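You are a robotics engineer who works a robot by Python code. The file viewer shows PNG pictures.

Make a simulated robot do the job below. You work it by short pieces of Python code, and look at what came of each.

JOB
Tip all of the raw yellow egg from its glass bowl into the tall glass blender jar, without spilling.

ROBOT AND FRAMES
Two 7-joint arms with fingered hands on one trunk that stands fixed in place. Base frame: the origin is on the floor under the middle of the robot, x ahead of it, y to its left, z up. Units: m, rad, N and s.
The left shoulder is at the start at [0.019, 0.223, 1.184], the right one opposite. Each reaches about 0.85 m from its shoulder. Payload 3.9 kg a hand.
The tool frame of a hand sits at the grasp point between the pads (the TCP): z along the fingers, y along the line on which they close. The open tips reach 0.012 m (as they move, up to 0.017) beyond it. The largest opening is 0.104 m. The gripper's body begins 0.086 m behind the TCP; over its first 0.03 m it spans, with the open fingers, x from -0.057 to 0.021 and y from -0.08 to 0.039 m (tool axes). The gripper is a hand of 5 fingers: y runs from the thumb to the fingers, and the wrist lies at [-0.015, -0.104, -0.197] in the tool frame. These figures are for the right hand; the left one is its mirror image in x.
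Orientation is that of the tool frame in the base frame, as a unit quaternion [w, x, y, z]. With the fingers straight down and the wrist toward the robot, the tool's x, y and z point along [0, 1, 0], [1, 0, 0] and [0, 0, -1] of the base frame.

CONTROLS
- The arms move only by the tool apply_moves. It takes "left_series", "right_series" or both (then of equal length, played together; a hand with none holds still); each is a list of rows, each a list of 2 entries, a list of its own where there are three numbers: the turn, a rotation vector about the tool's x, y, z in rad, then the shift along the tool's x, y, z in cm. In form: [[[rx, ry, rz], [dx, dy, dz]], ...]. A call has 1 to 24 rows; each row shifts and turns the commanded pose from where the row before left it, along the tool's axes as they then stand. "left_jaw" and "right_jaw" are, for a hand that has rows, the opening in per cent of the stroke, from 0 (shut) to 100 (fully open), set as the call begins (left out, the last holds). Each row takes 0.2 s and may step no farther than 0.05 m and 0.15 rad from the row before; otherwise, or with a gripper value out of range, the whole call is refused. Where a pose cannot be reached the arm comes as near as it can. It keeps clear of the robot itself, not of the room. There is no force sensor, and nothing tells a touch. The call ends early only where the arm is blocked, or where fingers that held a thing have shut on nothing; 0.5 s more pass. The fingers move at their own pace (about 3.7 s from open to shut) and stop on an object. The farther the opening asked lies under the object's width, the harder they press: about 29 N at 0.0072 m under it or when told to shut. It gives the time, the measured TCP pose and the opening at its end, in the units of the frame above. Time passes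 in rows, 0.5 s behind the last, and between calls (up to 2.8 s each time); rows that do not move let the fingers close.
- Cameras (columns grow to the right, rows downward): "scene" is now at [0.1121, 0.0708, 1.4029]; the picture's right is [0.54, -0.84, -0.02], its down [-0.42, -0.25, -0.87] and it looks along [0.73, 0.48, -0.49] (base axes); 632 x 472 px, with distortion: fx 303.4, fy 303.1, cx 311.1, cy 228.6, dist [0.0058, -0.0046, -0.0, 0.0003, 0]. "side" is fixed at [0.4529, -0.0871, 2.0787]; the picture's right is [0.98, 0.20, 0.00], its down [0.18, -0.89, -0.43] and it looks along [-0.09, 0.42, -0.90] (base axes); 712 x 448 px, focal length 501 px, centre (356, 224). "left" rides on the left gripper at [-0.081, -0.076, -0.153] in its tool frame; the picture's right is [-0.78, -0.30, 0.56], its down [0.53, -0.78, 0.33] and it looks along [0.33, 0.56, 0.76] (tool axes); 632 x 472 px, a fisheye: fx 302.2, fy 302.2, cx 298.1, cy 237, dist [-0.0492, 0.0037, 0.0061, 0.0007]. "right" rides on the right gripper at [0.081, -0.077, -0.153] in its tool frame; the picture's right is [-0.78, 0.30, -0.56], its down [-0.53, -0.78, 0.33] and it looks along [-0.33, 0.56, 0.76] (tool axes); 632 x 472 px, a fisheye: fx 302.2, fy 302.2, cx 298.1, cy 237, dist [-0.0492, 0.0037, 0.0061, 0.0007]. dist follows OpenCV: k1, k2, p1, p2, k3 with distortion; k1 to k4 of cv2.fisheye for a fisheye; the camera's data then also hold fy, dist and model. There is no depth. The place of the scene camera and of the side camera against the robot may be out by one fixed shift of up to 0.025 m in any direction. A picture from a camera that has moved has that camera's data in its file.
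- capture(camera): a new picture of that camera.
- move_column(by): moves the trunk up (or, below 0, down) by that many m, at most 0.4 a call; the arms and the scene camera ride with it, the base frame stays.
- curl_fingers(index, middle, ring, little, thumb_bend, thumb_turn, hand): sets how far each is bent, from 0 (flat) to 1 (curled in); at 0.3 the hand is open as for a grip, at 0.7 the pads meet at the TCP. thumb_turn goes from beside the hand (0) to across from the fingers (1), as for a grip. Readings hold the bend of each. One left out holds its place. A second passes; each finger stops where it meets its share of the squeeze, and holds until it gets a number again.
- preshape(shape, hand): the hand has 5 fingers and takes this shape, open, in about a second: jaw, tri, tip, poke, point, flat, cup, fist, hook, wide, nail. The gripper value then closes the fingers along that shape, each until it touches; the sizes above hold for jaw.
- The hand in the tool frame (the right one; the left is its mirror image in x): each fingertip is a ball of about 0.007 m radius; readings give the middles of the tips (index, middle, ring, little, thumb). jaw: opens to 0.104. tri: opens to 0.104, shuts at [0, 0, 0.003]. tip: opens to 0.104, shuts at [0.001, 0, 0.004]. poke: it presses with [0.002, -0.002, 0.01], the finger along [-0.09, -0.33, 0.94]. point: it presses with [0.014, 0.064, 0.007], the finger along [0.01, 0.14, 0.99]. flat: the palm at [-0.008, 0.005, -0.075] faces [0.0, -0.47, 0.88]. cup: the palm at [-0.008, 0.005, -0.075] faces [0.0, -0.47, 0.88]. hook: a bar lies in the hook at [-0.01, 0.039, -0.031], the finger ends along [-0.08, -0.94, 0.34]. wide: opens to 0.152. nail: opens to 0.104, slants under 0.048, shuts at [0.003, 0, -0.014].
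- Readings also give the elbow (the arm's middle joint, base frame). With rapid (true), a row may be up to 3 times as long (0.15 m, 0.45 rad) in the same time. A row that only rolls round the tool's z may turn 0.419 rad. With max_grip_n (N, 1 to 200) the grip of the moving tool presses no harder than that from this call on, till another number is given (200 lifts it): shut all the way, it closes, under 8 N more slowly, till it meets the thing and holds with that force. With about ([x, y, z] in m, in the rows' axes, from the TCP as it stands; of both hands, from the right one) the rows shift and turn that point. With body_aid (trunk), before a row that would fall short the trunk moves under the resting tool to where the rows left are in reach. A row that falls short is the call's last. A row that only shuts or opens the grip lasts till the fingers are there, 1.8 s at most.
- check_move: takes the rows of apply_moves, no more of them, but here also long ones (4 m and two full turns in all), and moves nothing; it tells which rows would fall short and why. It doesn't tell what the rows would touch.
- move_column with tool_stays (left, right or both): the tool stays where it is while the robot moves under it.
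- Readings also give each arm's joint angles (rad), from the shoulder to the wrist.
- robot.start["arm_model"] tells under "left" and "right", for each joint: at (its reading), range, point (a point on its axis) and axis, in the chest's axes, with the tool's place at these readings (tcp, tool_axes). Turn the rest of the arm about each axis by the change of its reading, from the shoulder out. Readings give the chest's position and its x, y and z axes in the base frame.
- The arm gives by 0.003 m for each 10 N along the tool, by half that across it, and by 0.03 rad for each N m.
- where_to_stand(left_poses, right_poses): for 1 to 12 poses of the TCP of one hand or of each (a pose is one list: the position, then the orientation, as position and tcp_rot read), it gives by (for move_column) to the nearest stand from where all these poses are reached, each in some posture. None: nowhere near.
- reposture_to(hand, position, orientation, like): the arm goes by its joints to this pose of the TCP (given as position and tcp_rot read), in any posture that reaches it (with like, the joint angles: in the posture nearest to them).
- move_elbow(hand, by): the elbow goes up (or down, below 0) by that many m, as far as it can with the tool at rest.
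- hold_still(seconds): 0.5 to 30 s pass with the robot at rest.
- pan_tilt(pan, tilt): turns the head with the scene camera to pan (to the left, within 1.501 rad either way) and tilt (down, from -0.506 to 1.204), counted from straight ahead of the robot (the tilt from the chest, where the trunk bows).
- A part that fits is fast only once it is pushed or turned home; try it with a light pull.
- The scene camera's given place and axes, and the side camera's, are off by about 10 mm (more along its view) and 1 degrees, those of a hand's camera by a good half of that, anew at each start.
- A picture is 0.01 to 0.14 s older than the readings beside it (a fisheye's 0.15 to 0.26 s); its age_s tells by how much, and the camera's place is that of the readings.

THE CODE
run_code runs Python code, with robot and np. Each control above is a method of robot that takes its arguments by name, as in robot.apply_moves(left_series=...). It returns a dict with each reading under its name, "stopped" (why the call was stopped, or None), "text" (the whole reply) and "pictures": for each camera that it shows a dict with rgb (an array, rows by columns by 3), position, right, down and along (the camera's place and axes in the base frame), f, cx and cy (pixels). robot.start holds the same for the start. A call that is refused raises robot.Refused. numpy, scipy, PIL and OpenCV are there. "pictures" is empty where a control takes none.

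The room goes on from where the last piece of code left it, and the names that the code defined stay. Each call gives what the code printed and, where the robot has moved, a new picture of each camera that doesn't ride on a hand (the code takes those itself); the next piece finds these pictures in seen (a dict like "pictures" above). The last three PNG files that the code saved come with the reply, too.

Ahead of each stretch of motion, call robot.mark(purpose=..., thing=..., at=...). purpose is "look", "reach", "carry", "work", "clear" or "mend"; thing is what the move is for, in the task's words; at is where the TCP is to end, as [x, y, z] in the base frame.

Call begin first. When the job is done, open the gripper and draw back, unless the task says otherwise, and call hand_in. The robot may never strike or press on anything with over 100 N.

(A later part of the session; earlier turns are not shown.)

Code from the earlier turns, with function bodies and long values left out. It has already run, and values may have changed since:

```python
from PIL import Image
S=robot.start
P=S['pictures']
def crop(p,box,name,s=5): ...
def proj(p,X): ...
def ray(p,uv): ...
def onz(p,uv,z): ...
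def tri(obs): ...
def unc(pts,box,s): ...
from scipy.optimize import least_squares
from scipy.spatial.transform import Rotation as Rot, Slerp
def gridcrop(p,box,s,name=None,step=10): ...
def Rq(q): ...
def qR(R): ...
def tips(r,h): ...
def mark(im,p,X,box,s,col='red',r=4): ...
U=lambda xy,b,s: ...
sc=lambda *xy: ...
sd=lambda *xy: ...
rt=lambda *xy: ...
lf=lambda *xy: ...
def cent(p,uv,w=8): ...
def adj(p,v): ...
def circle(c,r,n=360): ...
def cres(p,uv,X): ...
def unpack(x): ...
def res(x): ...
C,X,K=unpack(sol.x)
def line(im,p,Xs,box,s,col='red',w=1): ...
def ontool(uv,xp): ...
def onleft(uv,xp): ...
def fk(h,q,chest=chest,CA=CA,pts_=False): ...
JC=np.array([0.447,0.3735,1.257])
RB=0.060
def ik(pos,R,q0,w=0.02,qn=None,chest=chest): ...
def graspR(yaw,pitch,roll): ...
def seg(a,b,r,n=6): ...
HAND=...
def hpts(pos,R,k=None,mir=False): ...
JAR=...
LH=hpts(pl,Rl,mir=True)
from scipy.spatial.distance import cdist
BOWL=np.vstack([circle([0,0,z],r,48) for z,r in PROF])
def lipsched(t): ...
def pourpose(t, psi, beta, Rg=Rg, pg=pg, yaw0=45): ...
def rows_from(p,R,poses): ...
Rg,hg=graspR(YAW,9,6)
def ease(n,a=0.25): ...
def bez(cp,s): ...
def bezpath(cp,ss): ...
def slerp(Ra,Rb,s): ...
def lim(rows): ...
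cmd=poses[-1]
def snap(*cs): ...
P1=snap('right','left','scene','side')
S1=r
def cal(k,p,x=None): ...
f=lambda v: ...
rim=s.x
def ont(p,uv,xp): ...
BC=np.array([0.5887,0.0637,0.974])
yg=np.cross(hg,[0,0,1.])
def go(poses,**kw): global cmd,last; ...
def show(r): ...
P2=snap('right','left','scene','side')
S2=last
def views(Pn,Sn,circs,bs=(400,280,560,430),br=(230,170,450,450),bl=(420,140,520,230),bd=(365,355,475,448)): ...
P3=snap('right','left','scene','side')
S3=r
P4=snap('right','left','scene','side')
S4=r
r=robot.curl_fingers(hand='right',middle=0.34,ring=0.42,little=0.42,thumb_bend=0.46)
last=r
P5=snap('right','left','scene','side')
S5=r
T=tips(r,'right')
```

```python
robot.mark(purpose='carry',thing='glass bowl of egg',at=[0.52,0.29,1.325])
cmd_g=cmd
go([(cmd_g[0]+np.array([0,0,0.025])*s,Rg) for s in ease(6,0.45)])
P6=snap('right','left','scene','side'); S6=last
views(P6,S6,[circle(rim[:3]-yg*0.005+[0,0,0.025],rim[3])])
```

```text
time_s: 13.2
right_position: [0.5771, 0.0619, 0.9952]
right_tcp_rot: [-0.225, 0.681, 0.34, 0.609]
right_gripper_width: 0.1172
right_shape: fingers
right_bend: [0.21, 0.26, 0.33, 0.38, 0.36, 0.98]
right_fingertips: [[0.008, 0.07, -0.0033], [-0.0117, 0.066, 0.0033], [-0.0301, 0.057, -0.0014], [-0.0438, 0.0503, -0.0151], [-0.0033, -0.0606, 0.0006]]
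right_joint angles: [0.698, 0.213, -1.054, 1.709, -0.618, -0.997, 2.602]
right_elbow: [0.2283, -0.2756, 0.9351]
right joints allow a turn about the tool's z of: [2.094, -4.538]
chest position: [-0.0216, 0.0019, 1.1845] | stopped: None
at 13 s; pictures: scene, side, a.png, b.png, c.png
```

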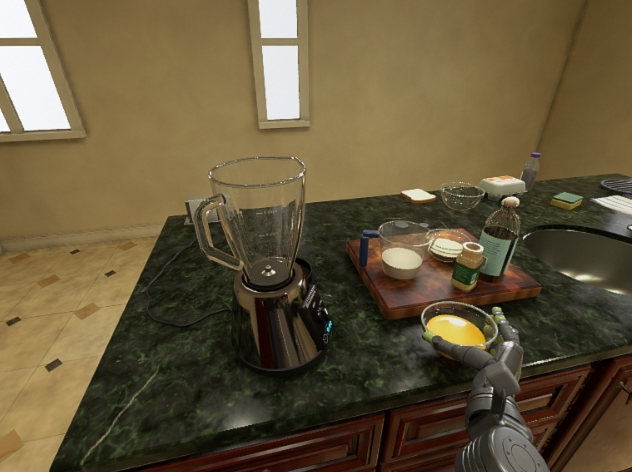

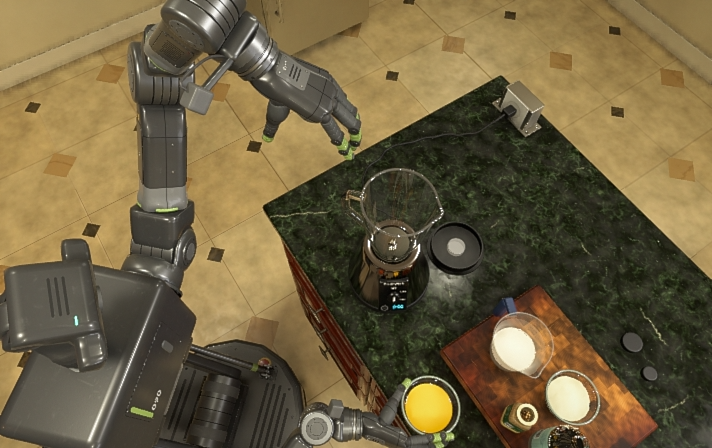

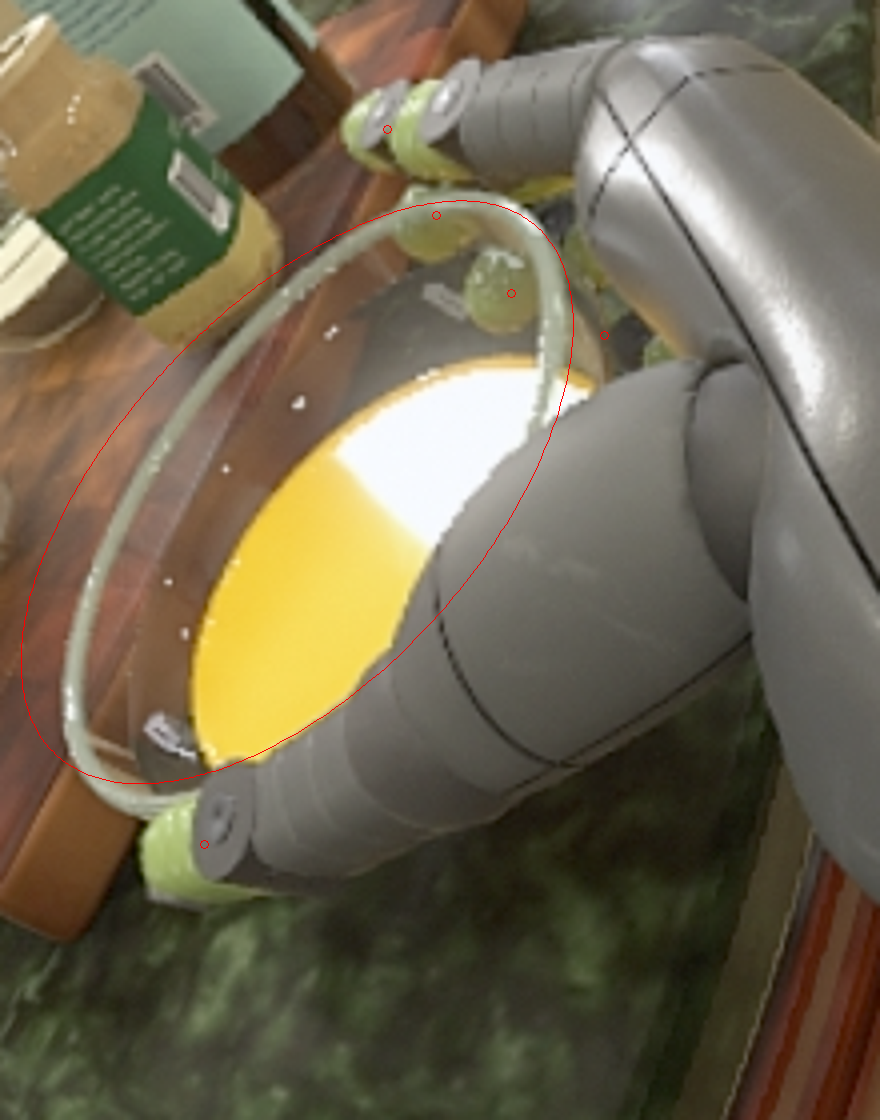

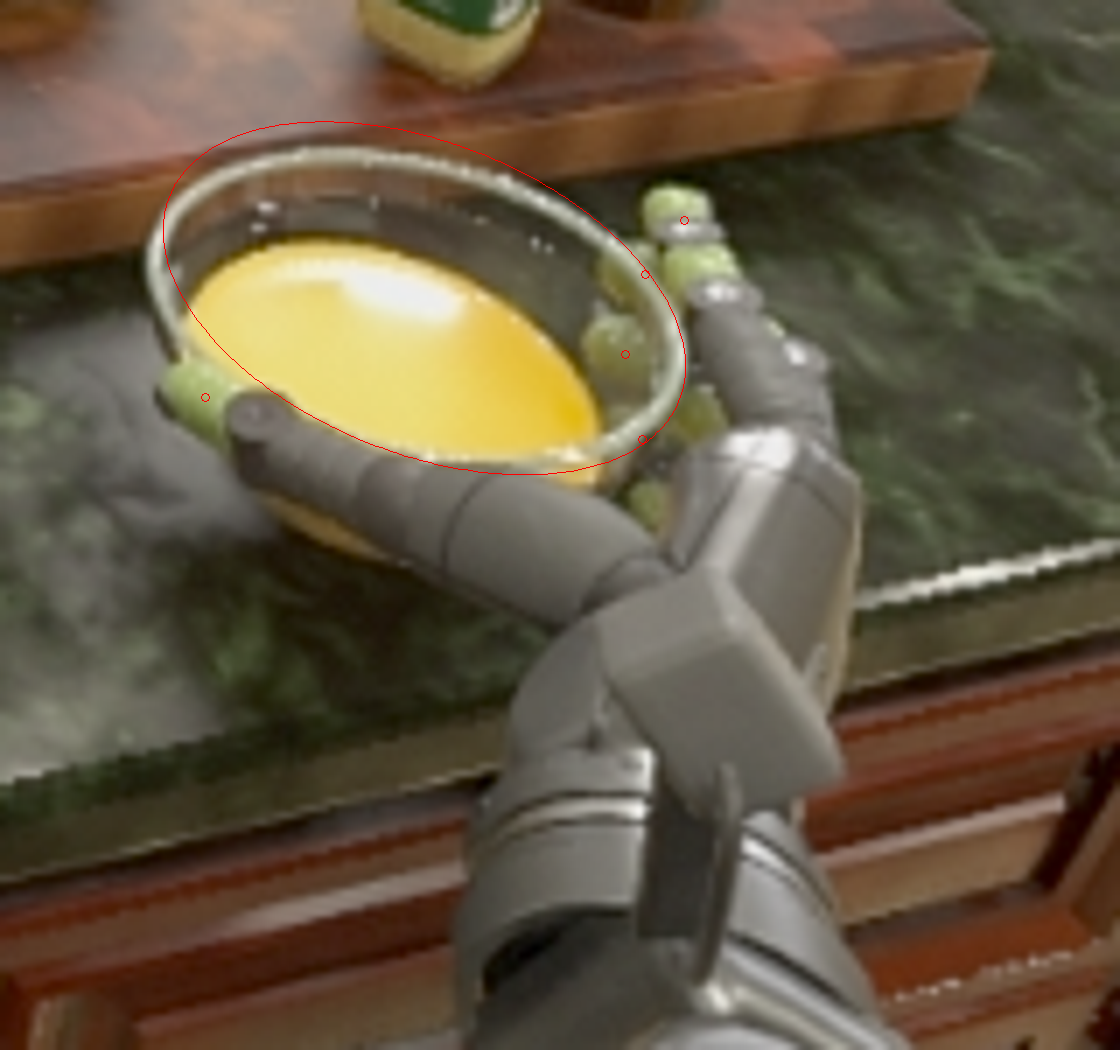

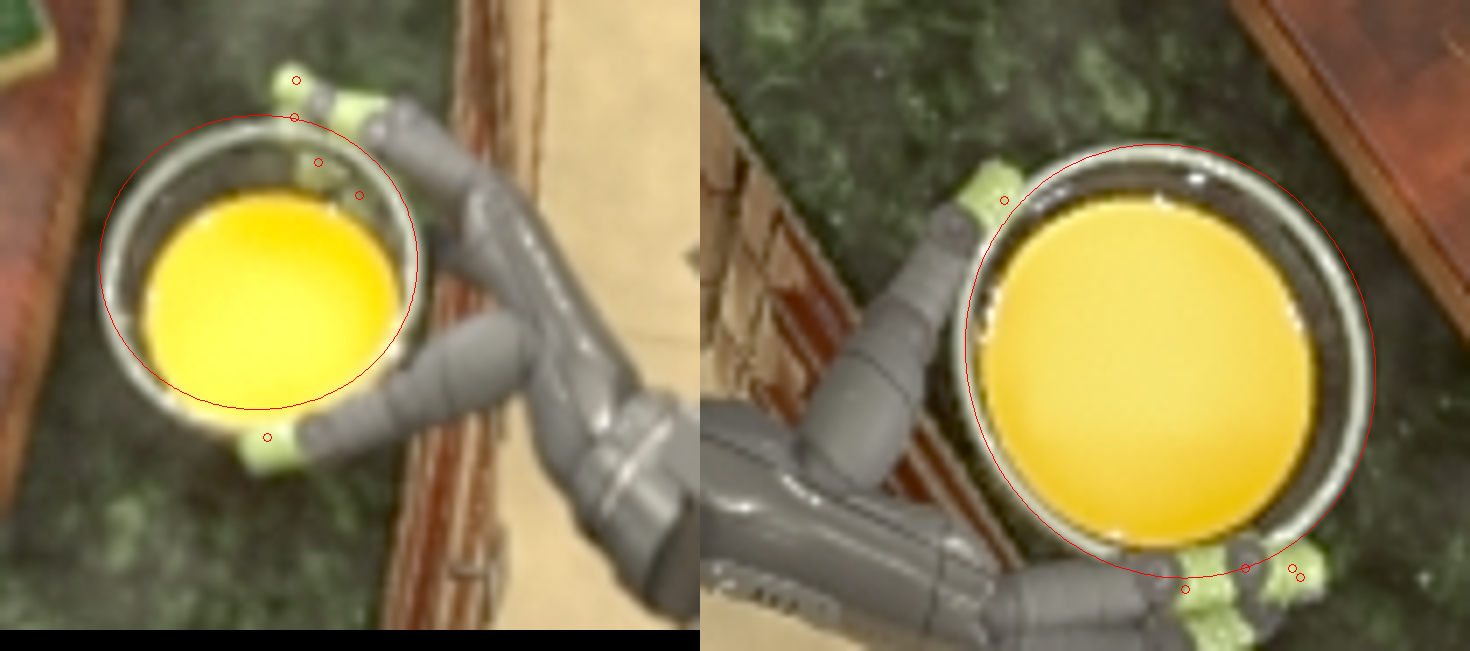

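```python
from scipy.ndimage import map_coordinates
r=robot.hold_still(seconds=1.0); show(r); last=r
P7=snap('right','left','scene','side'); S7=r
box=(230,170,450,450)
a=gridcrop(P6['right'],box,4); b=gridcrop(P7['right'],box,4)
d=Image.fromarray(np.clip(128+2*(np.array(a).astype(int)-np.array(b)),0,255).astype(np.uint8))
W=Image.new('RGB',(1760,1120)); W.paste(b,(0,0)); W.paste(d,(880,0)); W.save('a.png')
```

```text
time_s: 14.2
right_position: [0.577, 0.062, 0.995]
right_tcp_rot: [-0.225, 0.681, 0.34, 0.609]
right_gripper_width: 0.1179
right_shape: fingers
right_bend: [0.21, 0.26, 0.33, 0.38, 0.36, 0.98]
right_fingertips: [[0.0087, 0.0711, -0.0032], [-0.0117, 0.066, 0.0033], [-0.0301, 0.057, -0.0014], [-0.0438, 0.0503, -0.0151], [-0.0033, -0.0606, 0.0006]]
right_joint angles: [0.698, 0.213, -1.054, 1.709, -0.62, -0.997, 2.602]
right_elbow: [0.2268, -0.2744, 0.9388]
chest position: [-0.0215, 0.0019, 1.1845] | stopped: None
at 14 s; pictures: scene, side, a.png
```

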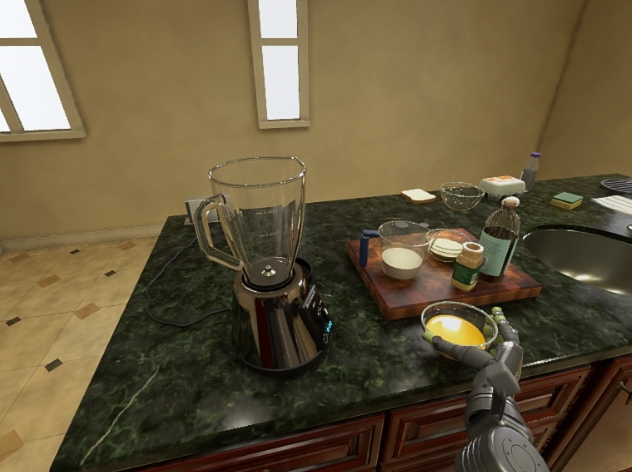

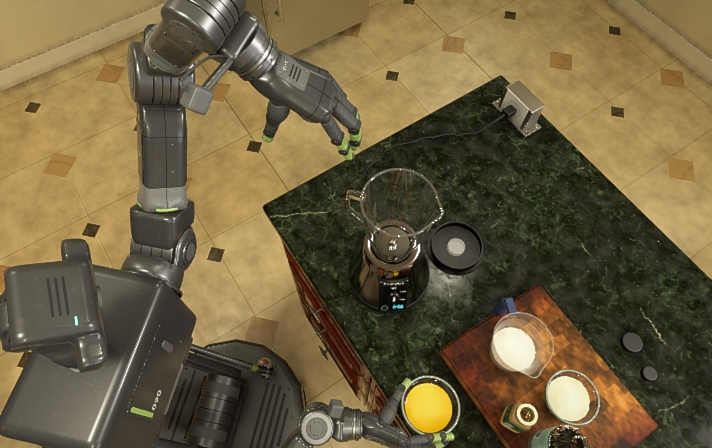

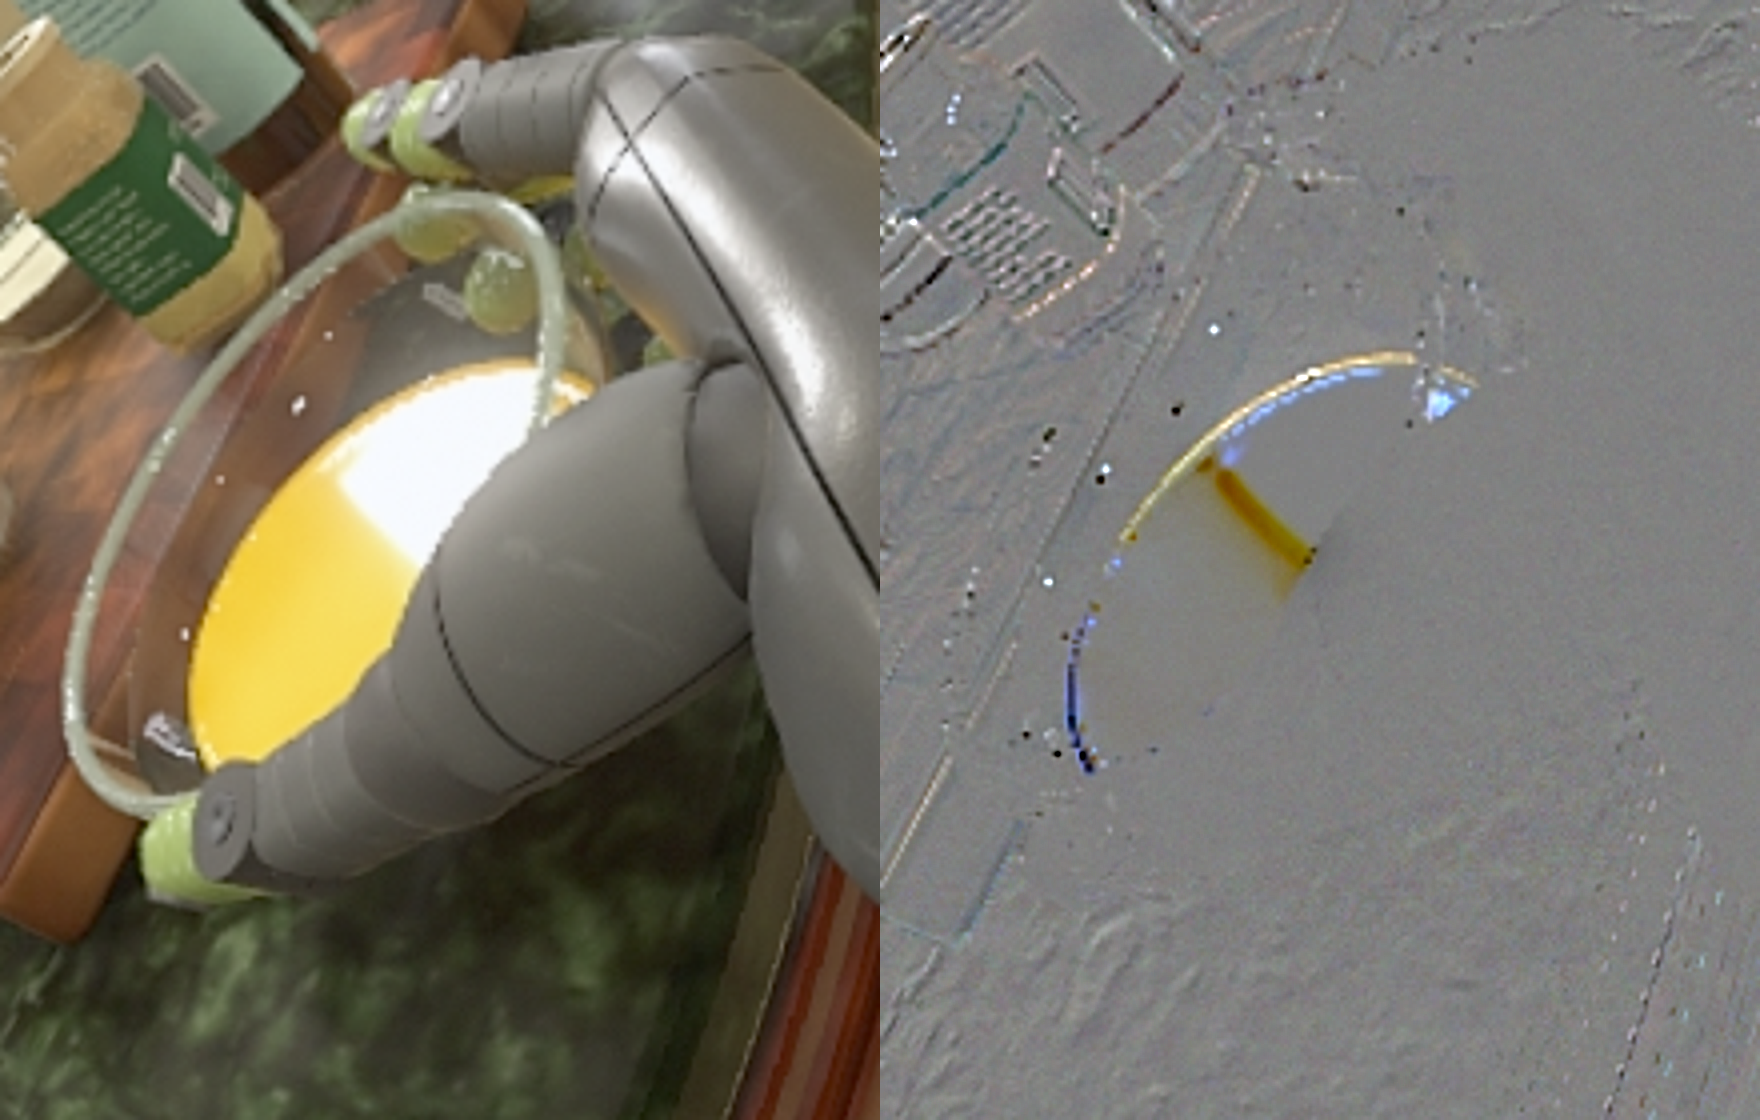

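```python
def intool(p,Sn):
    R=Rq(Sn['right_tcp_rot']).inv(); return R.apply(p['position']-np.array(Sn['right_position'])),R.apply(np.array([p[a] for a in('right','down','along')]))
L=[intool(cal('right',Pn['right']),Sn) for Pn,Sn in[(P,S),(P1,S1),(P2,S2),(P3,S3),(P4,S4),(P5,S5),(P6,S6)]]
CT=dict(P['right']); CT['position']=np.mean([a for a,b in L],0); A=np.mean([b for a,b in L],0); CT['right'],CT['down'],CT['along']=A
print(CT['position'],np.std([a for a,b in L],0))
def circ3(c,n,r,N=360):
    n=np.array(n)/np.linalg.norm(n); a=np.cross(n,[0.3,0.9,0.1]); a/=np.linalg.norm(a); b=np.cross(n,a); t=np.linspace(0,2*np.pi,N+1); return c+r*(np.outer(np.cos(t),a)+np.outer(np.sin(t),b))
def fit_tool(uv):
    s=least_squares(lambda v:cres(CT,uv,circ3(v[:3],[1,v[3],v[4]],0.0588)),[.004,.005,.007,.1,-.1],x_scale=[.01]*3+[.1]*2); n=np.r_[1,s.x[3:]]; return s.x[:3],n/np.linalg.norm(n),np.abs(s.fun).max()
u2=unc([(30,640),(42,555),(75,480),(120,410),(165,355),(215,305),(275,255),(360,205),(430,183),(490,181),(540,205),(568,255),(573,320),(562,385),(40,700),(80,742),(130,753),(215,742),(345,667),(430,590)],(230,170),4)
u5=unc([(22,650),(35,570),(75,490),(160,380),(230,305),(320,243),(400,207),(480,200),(540,225),(570,290),(35,730),(80,772)],(230,170),4)
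u7=unc([(72,700),(77,640),(98,570),(125,510),(157,452),(200,392),(245,338),(290,293),(345,248),(420,208),(470,200),(520,220),(547,270),(552,340),(545,400),(85,760),(120,800)],(230,170),4)
for u,Sn in[(u2,S2),(u5,S5),(u7,S7)]:
    c,n,e=fit_tool(u); R=Rq(Sn['right_tcp_rot']); nw=R.apply(n); print(c,n,e,'world',R.apply(c)+Sn['right_position'],'tilt fwd,right',np.degrees([nw@hg,nw@yg]))
C7={k:cal(k,p) for k,p in P6.items()}
us=unc([(155,265),(180,205),(240,168),(320,153),(400,157),(500,182),(580,222),(645,280),(675,350),(660,410),(600,450),(540,464)],(400,280),7)
ud=unc(np.array([(1140,150),(1060,170),(985,245),(958,350),(985,465),(1060,545),(1290,540),(1345,460),(1360,380),(1335,275),(1270,195),(1200,158)])-[700,0],(365,355),7)
R7=Rq(S7['right_tcp_rot']); p7=np.array(S7['right_position']); off=K['rim'][:3]-rim[:3]
def f(v):
    Xc=circ3(v[:3],[1,v[3],v[4]],0.0588); Xw=R7.apply(Xc)+p7+off
    return np.r_[cres(CT,u7,Xc),cres(C7['scene'],us,Xw),cres(C7['side'],ud,Xw)]
s=least_squares(f,[.004,.005,.007,.1,-.1],x_scale=[.01]*3+[.1]*2); n=np.r_[1,s.x[3:]]; n/=np.linalg.norm(n); nw=R7.apply(n); print(s.x[:3],n,np.abs(s.fun).max(),np.degrees([nw@hg,nw@yg]))
cT,nT=s.x[:3],n
T=np.array(S7['right_fingertips'])-cT; print('tips below rim',T@nT,'radial',np.linalg.norm(T-np.outer(T@nT,nT),axis=1))
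```

```text
[ 0.0854 -0.0802 -0.1532] [0.0005 0.0007 0.0006]
[0.004  0.0085 0.0072] [ 0.983   0.1038 -0.1513] 0.9318070148418718 world [0.5872 0.0636 0.9729] tilt fwd,right [ 0.1796 -0.1221]
[0.0039 0.0037 0.0065] [ 0.9831  0.1087 -0.147 ] 0.8404979065801593 world [0.5832 0.0676 0.9742] tilt fwd,right [0.2801 0.2767]
[-0.0016  0.0029  0.0088] [ 0.9985  0.0477 -0.0282] 0.4835957595978352 world [0.585  0.0661 0.9923] tilt fwd,right [ 7.494  -3.3591]
[-0.0015  0.0029  0.0086] [ 0.9984  0.0495 -0.0279] 1.8890792785372783 [ 7.5084 -3.255 ]
tips below rim [ 0.0139 -0.0069 -0.0256 -0.0392 -0.0047] radial [0.0686 0.0638 0.0565 0.0553 0.0639]
at 14 s; pictures: none, as the robot has not moved
```

```python
HAND['fing']=np.array(seg((0.008,.07,-.003),(.012,.031,-.074),.009)+seg((-.011,.066,0.003),(-.011,.068,-.045),.009)+seg((-.03,.057,0),(-.028,.064,-.047),.009)+seg((-.044,.05,-.015),(-.047,.03,-.08),.009))
HAND['thumb']=np.array(seg((-.003,-.061,0.003),(-.003,-.057,-.023),.01,3)+seg((-.003,-.057,-.023),(0,-.042,-.05),.011,3)+seg((0,-.042,-.05),(0,-.022,-.09),.016))
def lipsched(t):
    tt=[0,25,45,70,95,125,140]
    from scipy.interpolate import PchipInterpolator as PI
    return float(PI(tt,[-.040,-.028,-.025,-.023,-.019,-.014,-.012])(t)), float(PI(tt,[.074,.058,.043,.028,.020,.018,.020])(t))
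def bowlframe(nT,beta):
    a=np.array([0,-1.,0]); a-=nT*(a@nT); a/=np.linalg.norm(a); fw=np.cross(a,nT); fw*=np.sign(fw[2])
    l=a*np.cos(np.radians(beta))+fw*np.sin(np.radians(beta)); return Rot.from_matrix(np.c_[l,np.cross(nT,l),nT])
def pour2(t,psi,beta,cT,nT):
    Rb=Rot.from_euler('ZY',[psi,t],degrees=True); R=Rb*bowlframe(nT,beta).inv(); d=np.array([np.cos(np.radians(psi)),np.sin(np.radians(psi)),0])
    s,h=lipsched(t); c=JC+d*s+[0,0,h]-Rb.apply([RB,0,0]); return c-R.apply(cT),R,c,Rb
qnow=np.array(S7['right_joint angles'])
for beta,ps in[(55,(120,150)),(55,(125,160)),(55,(130,150)),(52,(135,145))]:
    q=qnow.copy(); print(beta,ps)
    for t in(0,30,60,90,120,135):
        psi=np.interp(t,[0,135],ps)
        p,R,c,Rb=pour2(t,psi,beta,cT,nT); qn=q.copy(); qn[1]=0.3; q,e=ik(p,R,q,qn=qn); J=fk('right',q,pts_=True)[2]
        H,r=hpts(p,R)
        dj={k:round((cdist(hpts(p,R,[k])[0],JAR).min(1)-hpts(p,R,[k])[1]).min(),3) for k in('thumb','cam','wrist','fing')}
        print('  ',t,np.round(q,2),round(e,3),'elb',np.round(J[3],2),'wr',np.round(J[5],2),[float(v) for v in dj.values()],'bowl',round(cdist(Rb.apply(BOWL)+c,JAR).min(),3),'LH',round((cdist(H,LH[0])-r[:,None]-LH[1]).min(),3))
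```

```text
55 (120, 150)
   0 [ 1.43 -0.16 -0.93  1.49  0.37 -0.88  2.22] 0.001 elb [ 0.34 -0.15  1.14] wr [0.37 0.09 1.32] [0.061, 0.216, 0.132, 0.077] bowl 0.019 LH 0.153
   30 [ 1.74 -0.16 -1.06  1.26  0.81 -0.83  1.65] 0.001 elb [ 0.34 -0.15  1.24] wr [0.39 0.11 1.38] [0.055, 0.215, 0.142, 0.093] bowl 0.022 LH 0.088
   60 [ 1.94 -0.27 -1.13  1.02  1.07 -0.85  1.06] 0.001 elb [ 0.31 -0.12  1.29] wr [0.38 0.15 1.43] [0.045, 0.2, 0.145, 0.102] bowl 0.025 LH 0.042
   90 [ 2.27 -0.35 -1.56  0.91  1.48 -0.67  0.7 ] 0.029 elb [ 0.26 -0.09  1.37] wr [0.34 0.19 1.44] [0.04, 0.174, 0.14, 0.112] bowl 0.036 LH 0.033
   120 [ 2.32 -0.35 -1.57  1.1   1.2  -0.67  0.55] 0.204 elb [ 0.25 -0.09  1.38] wr [0.29 0.21 1.42] [0.038, 0.148, 0.128, 0.096] bowl 0.044 LH 0.038
   135 [ 2.31 -0.35 -1.57  1.2   1.02 -0.69  0.47] 0.248 elb [ 0.25 -0.09  1.38] wr [0.27 0.21 1.4 ] [0.035, 0.128, 0.119, 0.078] bowl 0.043 LH 0.049
55 (125, 160)
   0 [ 1.48 -0.13 -0.96  1.41  0.52 -0.75  2.15] 0.001 elb [ 0.34 -0.16  1.15] wr [0.4  0.09 1.32] [0.061, 0.216, 0.132, 0.077] bowl 0.019 LH 0.156
   30 [ 1.74 -0.17 -1.05  1.15  1.02 -0.72  1.43] 0.001 elb [ 0.34 -0.15  1.24] wr [0.42 0.1  1.38] [0.055, 0.215, 0.142, 0.093] bowl 0.022 LH 0.097
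   60 [ 1.91 -0.29 -1.08  0.91  1.26 -0.79  0.77] 0.001 elb [ 0.31 -0.11  1.29] wr [0.41 0.14 1.43] [0.045, 0.2, 0.145, 0.1] bowl 0.025 LH 0.047
   90 [ 2.18 -0.35 -1.45  0.84  1.62 -0.65  0.37] 0.004 elb [ 0.27 -0.09  1.35] wr [0.37 0.18 1.45] [0.04, 0.174, 0.14, 0.112] bowl 0.036 LH 0.043
   120 [ 2.29 -0.35 -1.57  1.03  1.43 -0.56  0.26] 0.051 elb [ 0.25 -0.09  1.38] wr [0.31 0.2  1.42] [0.038, 0.151, 0.128, 0.096] bowl 0.044 LH 0.038
   135 [ 2.29 -0.35 -1.57  1.14  1.19 -0.56  0.24] 0.032 elb [ 0.25 -0.09  1.37] wr [0.29 0.21 1.4 ] [0.035, 0.14, 0.119, 0.078] bowl 0.043 LH 0.053
55 (130, 150)
   0 [ 1.5  -0.12 -0.98  1.32  0.72 -0.62  1.99] 0.001 elb [ 0.34 -0.17  1.16] wr [0.42 0.08 1.32] [0.061, 0.216, 0.132, 0.077] bowl 0.019 LH 0.159
   30 [ 1.76 -0.17 -1.07  1.12  1.1  -0.68  1.36] 0.001 elb [ 0.33 -0.15  1.24] wr [0.43 0.1  1.38] [0.055, 0.215, 0.142, 0.093] bowl 0.022 LH 0.099
   60 [ 1.94 -0.27 -1.14  0.94  1.26 -0.77  0.86] 0.001 elb [ 0.31 -0.12  1.29] wr [0.4  0.14 1.43] [0.045, 0.2, 0.145, 0.1] bowl 0.025 LH 0.046
   90 [ 2.25 -0.35 -1.53  0.88  1.56 -0.65  0.57] 0.011 elb [ 0.26 -0.09  1.37] wr [0.35 0.19 1.44] [0.04, 0.174, 0.14, 0.112] bowl 0.036 LH 0.036
   120 [ 2.31 -0.35 -1.57  1.09  1.22 -0.66  0.52] 0.184 elb [ 0.25 -0.09  1.38] wr [0.29 0.21 1.42] [0.038, 0.149, 0.128, 0.096] bowl 0.044 LH 0.038
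   135 [ 2.31 -0.35 -1.57  1.2   1.02 -0.69  0.47] 0.248 elb [ 0.25 -0.09  1.38] wr [0.27 0.21 1.4 ] [0.035, 0.128, 0.119, 0.078] bowl 0.043 LH 0.049
52 (135, 145)
   0 [ 1.49 -0.16 -0.93  1.25  0.82 -0.6   1.83] 0.001 elb [ 0.34 -0.15  1.16] wr [0.44 0.09 1.32] [0.061, 0.213, 0.129, 0.078] bowl 0.019 LH 0.162
   30 [ 1.74 -0.17 -1.06  1.11  1.08 -0.66  1.35] 0.001 elb [ 0.34 -0.15  1.24] wr [0.43 0.1  1.38] [0.053, 0.211, 0.138, 0.094] bowl 0.022 LH 0.1
   60 [ 1.93 -0.25 -1.18  1.    1.18 -0.73  0.95] 0.0 elb [ 0.31 -0.12  1.29] wr [0.4  0.14 1.42] [0.043, 0.195, 0.14, 0.102] bowl 0.025 LH 0.051
   90 [ 2.1  -0.35 -1.31  0.96  1.17 -0.77  0.68] 0.0 elb [ 0.28 -0.09  1.33] wr [0.34 0.19 1.43] [0.038, 0.169, 0.135, 0.114] bowl 0.036 LH 0.042
   120 [ 2.31 -0.35 -1.57  1.13  1.09 -0.68  0.65] 0.195 elb [ 0.25 -0.09  1.38] wr [0.28 0.21 1.41] [0.036, 0.141, 0.123, 0.098] bowl 0.044 LH 0.043
   135 [ 2.3  -0.35 -1.57  1.23  0.92 -0.72  0.57] 0.301 elb [ 0.25 -0.09  1.38] wr [0.26 0.21 1.39] [0.034, 0.12, 0.115, 0.08] bowl 0.043 LH 0.05
at 14 s; pictures: none, as the robot has not moved
```

```python
BETA=53; PS=(128,176)
psit=lambda t:np.interp(t,[0,135],PS)
q=qnow.copy()
for t in(0,30,60,90,105,120,135):
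    p,R,c,Rb=pour2(t,psit(t),BETA,cT,nT); qn=q.copy(); qn[1]=0.3; q,e=ik(p,R,q,qn=qn); J=fk('right',q,pts_=True)[2]; H,r=hpts(p,R)
    print(t,np.round(p,3),np.round(q,2),round(e,3),'wr',np.round(J[5],2),'LH',round((cdist(H,LH[0])-r[:,None]-LH[1]).min(),3))
p0,R0,c0,Rb0=pour2(0,psit(0),BETA,cT,nT)
nw=cmd[1].apply(nT); ax=np.cross(nw,[0,0,1]); Rlev=Rot.from_rotvec(ax/np.linalg.norm(ax)*np.arcsin(np.linalg.norm(ax)))*cmd[1]
yawv=(R0*Rlev.inv()).as_rotvec(); print('yaw',np.degrees(yawv))
cs=cmd[0]+cmd[1].apply(cT)
ss=ease(24,0.3)
cp=bezpath([cs,cs+[-.01,.01,.2],c0+[.04,-.15,0.0],c0],ss)
carry=[]
for s_,c in zip(ss,cp):
    u=min(1,s_/0.3); u=np.sin(u*np.pi/2)
    R=Rot.from_rotvec(yawv*s_)*slerp(cmd[1],Rlev,u); carry.append((c-R.apply(cT),R))
    H,r=hpts(*carry[-1]); print(np.round(c,3),round(cdist(BOWL+c,JAR).min(),3),round((cdist(H,JAR).min(1)-r).min(),3))
print(lim(rows_from(*cmd,carry)),'acc',np.linalg.norm(np.diff(np.array([cs,cs]+cp+[cp[-1]]),2,axis=0),axis=1).max()/0.04)
chk=carry[2::3]+[pour2(t,psit(t),BETA,cT,nT)[:2] for t in range(15,136,15)]
print(robot.check_move(right_series=rows_from(*cmd,chk))['text'])
```

```text
0 [0.506 0.286 1.333] [ 1.49 -0.13 -0.97  1.38  0.56 -0.71  2.12] 0.001 wr [0.41 0.09 1.32] LH 0.157
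30 [0.504 0.313 1.345] [ 1.71 -0.21 -0.98  1.06  1.14 -0.68  1.2 ] 0.001 wr [0.44 0.1  1.38] LH 0.103
60 [0.49  0.339 1.347] [ 1.86 -0.35 -0.95  0.76  1.43 -0.77  0.42] 0.001 wr [0.44 0.13 1.42] LH 0.06
90 [0.462 0.36  1.343] [ 2.11 -0.35 -1.41  0.73  1.99 -0.61 -0.13] 0.007 wr [0.41 0.16 1.44] LH 0.063
105 [0.444 0.366 1.338] [ 2.13 -0.34 -1.43  0.83  1.95 -0.56 -0.29] 0.0 wr [0.38 0.17 1.43] LH 0.05
120 [0.427 0.369 1.331] [ 2.15 -0.3  -1.48  0.99  1.86 -0.47 -0.4 ] 0.0 wr [0.36 0.18 1.42] LH 0.049
135 [0.412 0.368 1.321] [ 2.17 -0.25 -1.54  1.15  1.74 -0.35 -0.47] 0.0 wr [0.34 0.17 1.4 ] LH 0.053
yaw [ 0.     -0.     43.5712]
[0.582 0.071 0.994] 0.266 0.266
[0.582 0.071 1.002] 0.261 0.26
[0.581 0.072 1.014] 0.253 0.252
[0.58  0.073 1.031] 0.242 0.242
[0.579 0.075 1.051] 0.229 0.231
[0.577 0.078 1.074] 0.217 0.219
[0.575 0.082 1.098] 0.204 0.208
[0.573 0.087 1.122] 0.193 0.199
[0.57  0.093 1.146] 0.183 0.191
[0.568 0.1   1.169] 0.174 0.184
[0.564 0.108 1.192] 0.162 0.174
[0.561 0.118 1.214] 0.15 0.164
[0.557 0.13  1.235] 0.137 0.153
[0.552 0.143 1.256] 0.121 0.14
[0.547 0.159 1.274] 0.106 0.127
[0.542 0.176 1.291] 0.09 0.114
[0.536 0.195 1.305] 0.076 0.102
[0.53  0.216 1.315] 0.061 0.09
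[0.524 0.237 1.323] 0.046 0.08
[0.519 0.256 1.328] 0.035 0.072
[0.515 0.272 1.33 ] 0.025 0.066
[0.511 0.284 1.331] 0.02 0.063
[0.509 0.292 1.331] 0.019 0.061
[0.509 0.295 1.331] 0.019 0.061
(np.float64(0.04510602440908476), np.float64(2.450236542913697)) acc 0.13044038499613753
every row is in reach
right fingertips at the last pose, as now bent (base frame): [[0.378, 0.423, 1.346], [0.397, 0.422, 1.355], [0.409, 0.411, 1.368], [0.413, 0.398, 1.383], [0.441, 0.315, 1.301]]
at 14 s; pictures: scene, side
```

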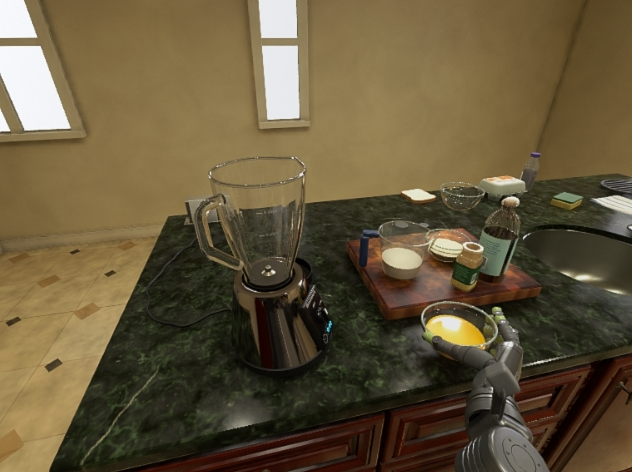

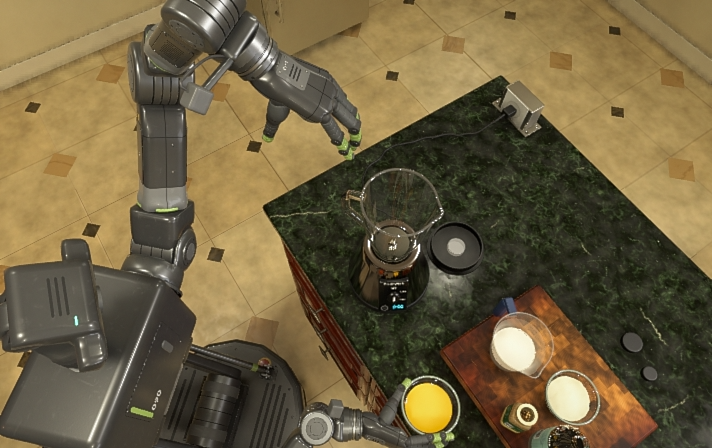

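```python
robot.mark(purpose='carry',thing='glass bowl of egg',at=carry[-1][0].tolist())
go(carry)
P8=snap('right','left','scene','side'); S8=last
def rimw(Sn): 
    R=Rq(Sn['right_tcp_rot']); return R.apply(circ3(cT,nT,.0588))+Sn['right_position']
def pv(Pn,Sn): views(Pn,Sn,[rimw(Sn),circle(K['jar'][:3],K['jar'][3])],bs=(190,50,420,300),br=(170,170,460,472),bl=(275,150,430,330),bd=(340,150,480,300))
pv(P8,S8)
```

```text
time_s: 20.0
right_position: [0.5084, 0.2827, 1.3328]
right_tcp_rot: [-0.484, 0.49, 0.524, 0.502]
right_gripper_width: 0.1195
right_shape: fingers
right_bend: [0.2, 0.26, 0.33, 0.38, 0.36, 0.99]
right_fingertips: [[0.0089, 0.0712, -0.0042], [-0.012, 0.0656, 0.0036], [-0.0301, 0.0565, -0.0018], [-0.0438, 0.0503, -0.0151], [-0.0041, -0.0617, -0.0005]]
right_joint angles: [1.632, -0.042, -1.166, 1.386, 0.579, -0.611, 2.354]
right_elbow: [0.3467, -0.191, 1.2015]
right joints allow a turn about the tool's z of: [1.571, -1.92]
chest position: [-0.0204, 0.0029, 1.1853] | stopped: None
at 20 s; pictures: scene, side, a.png, b.png
```

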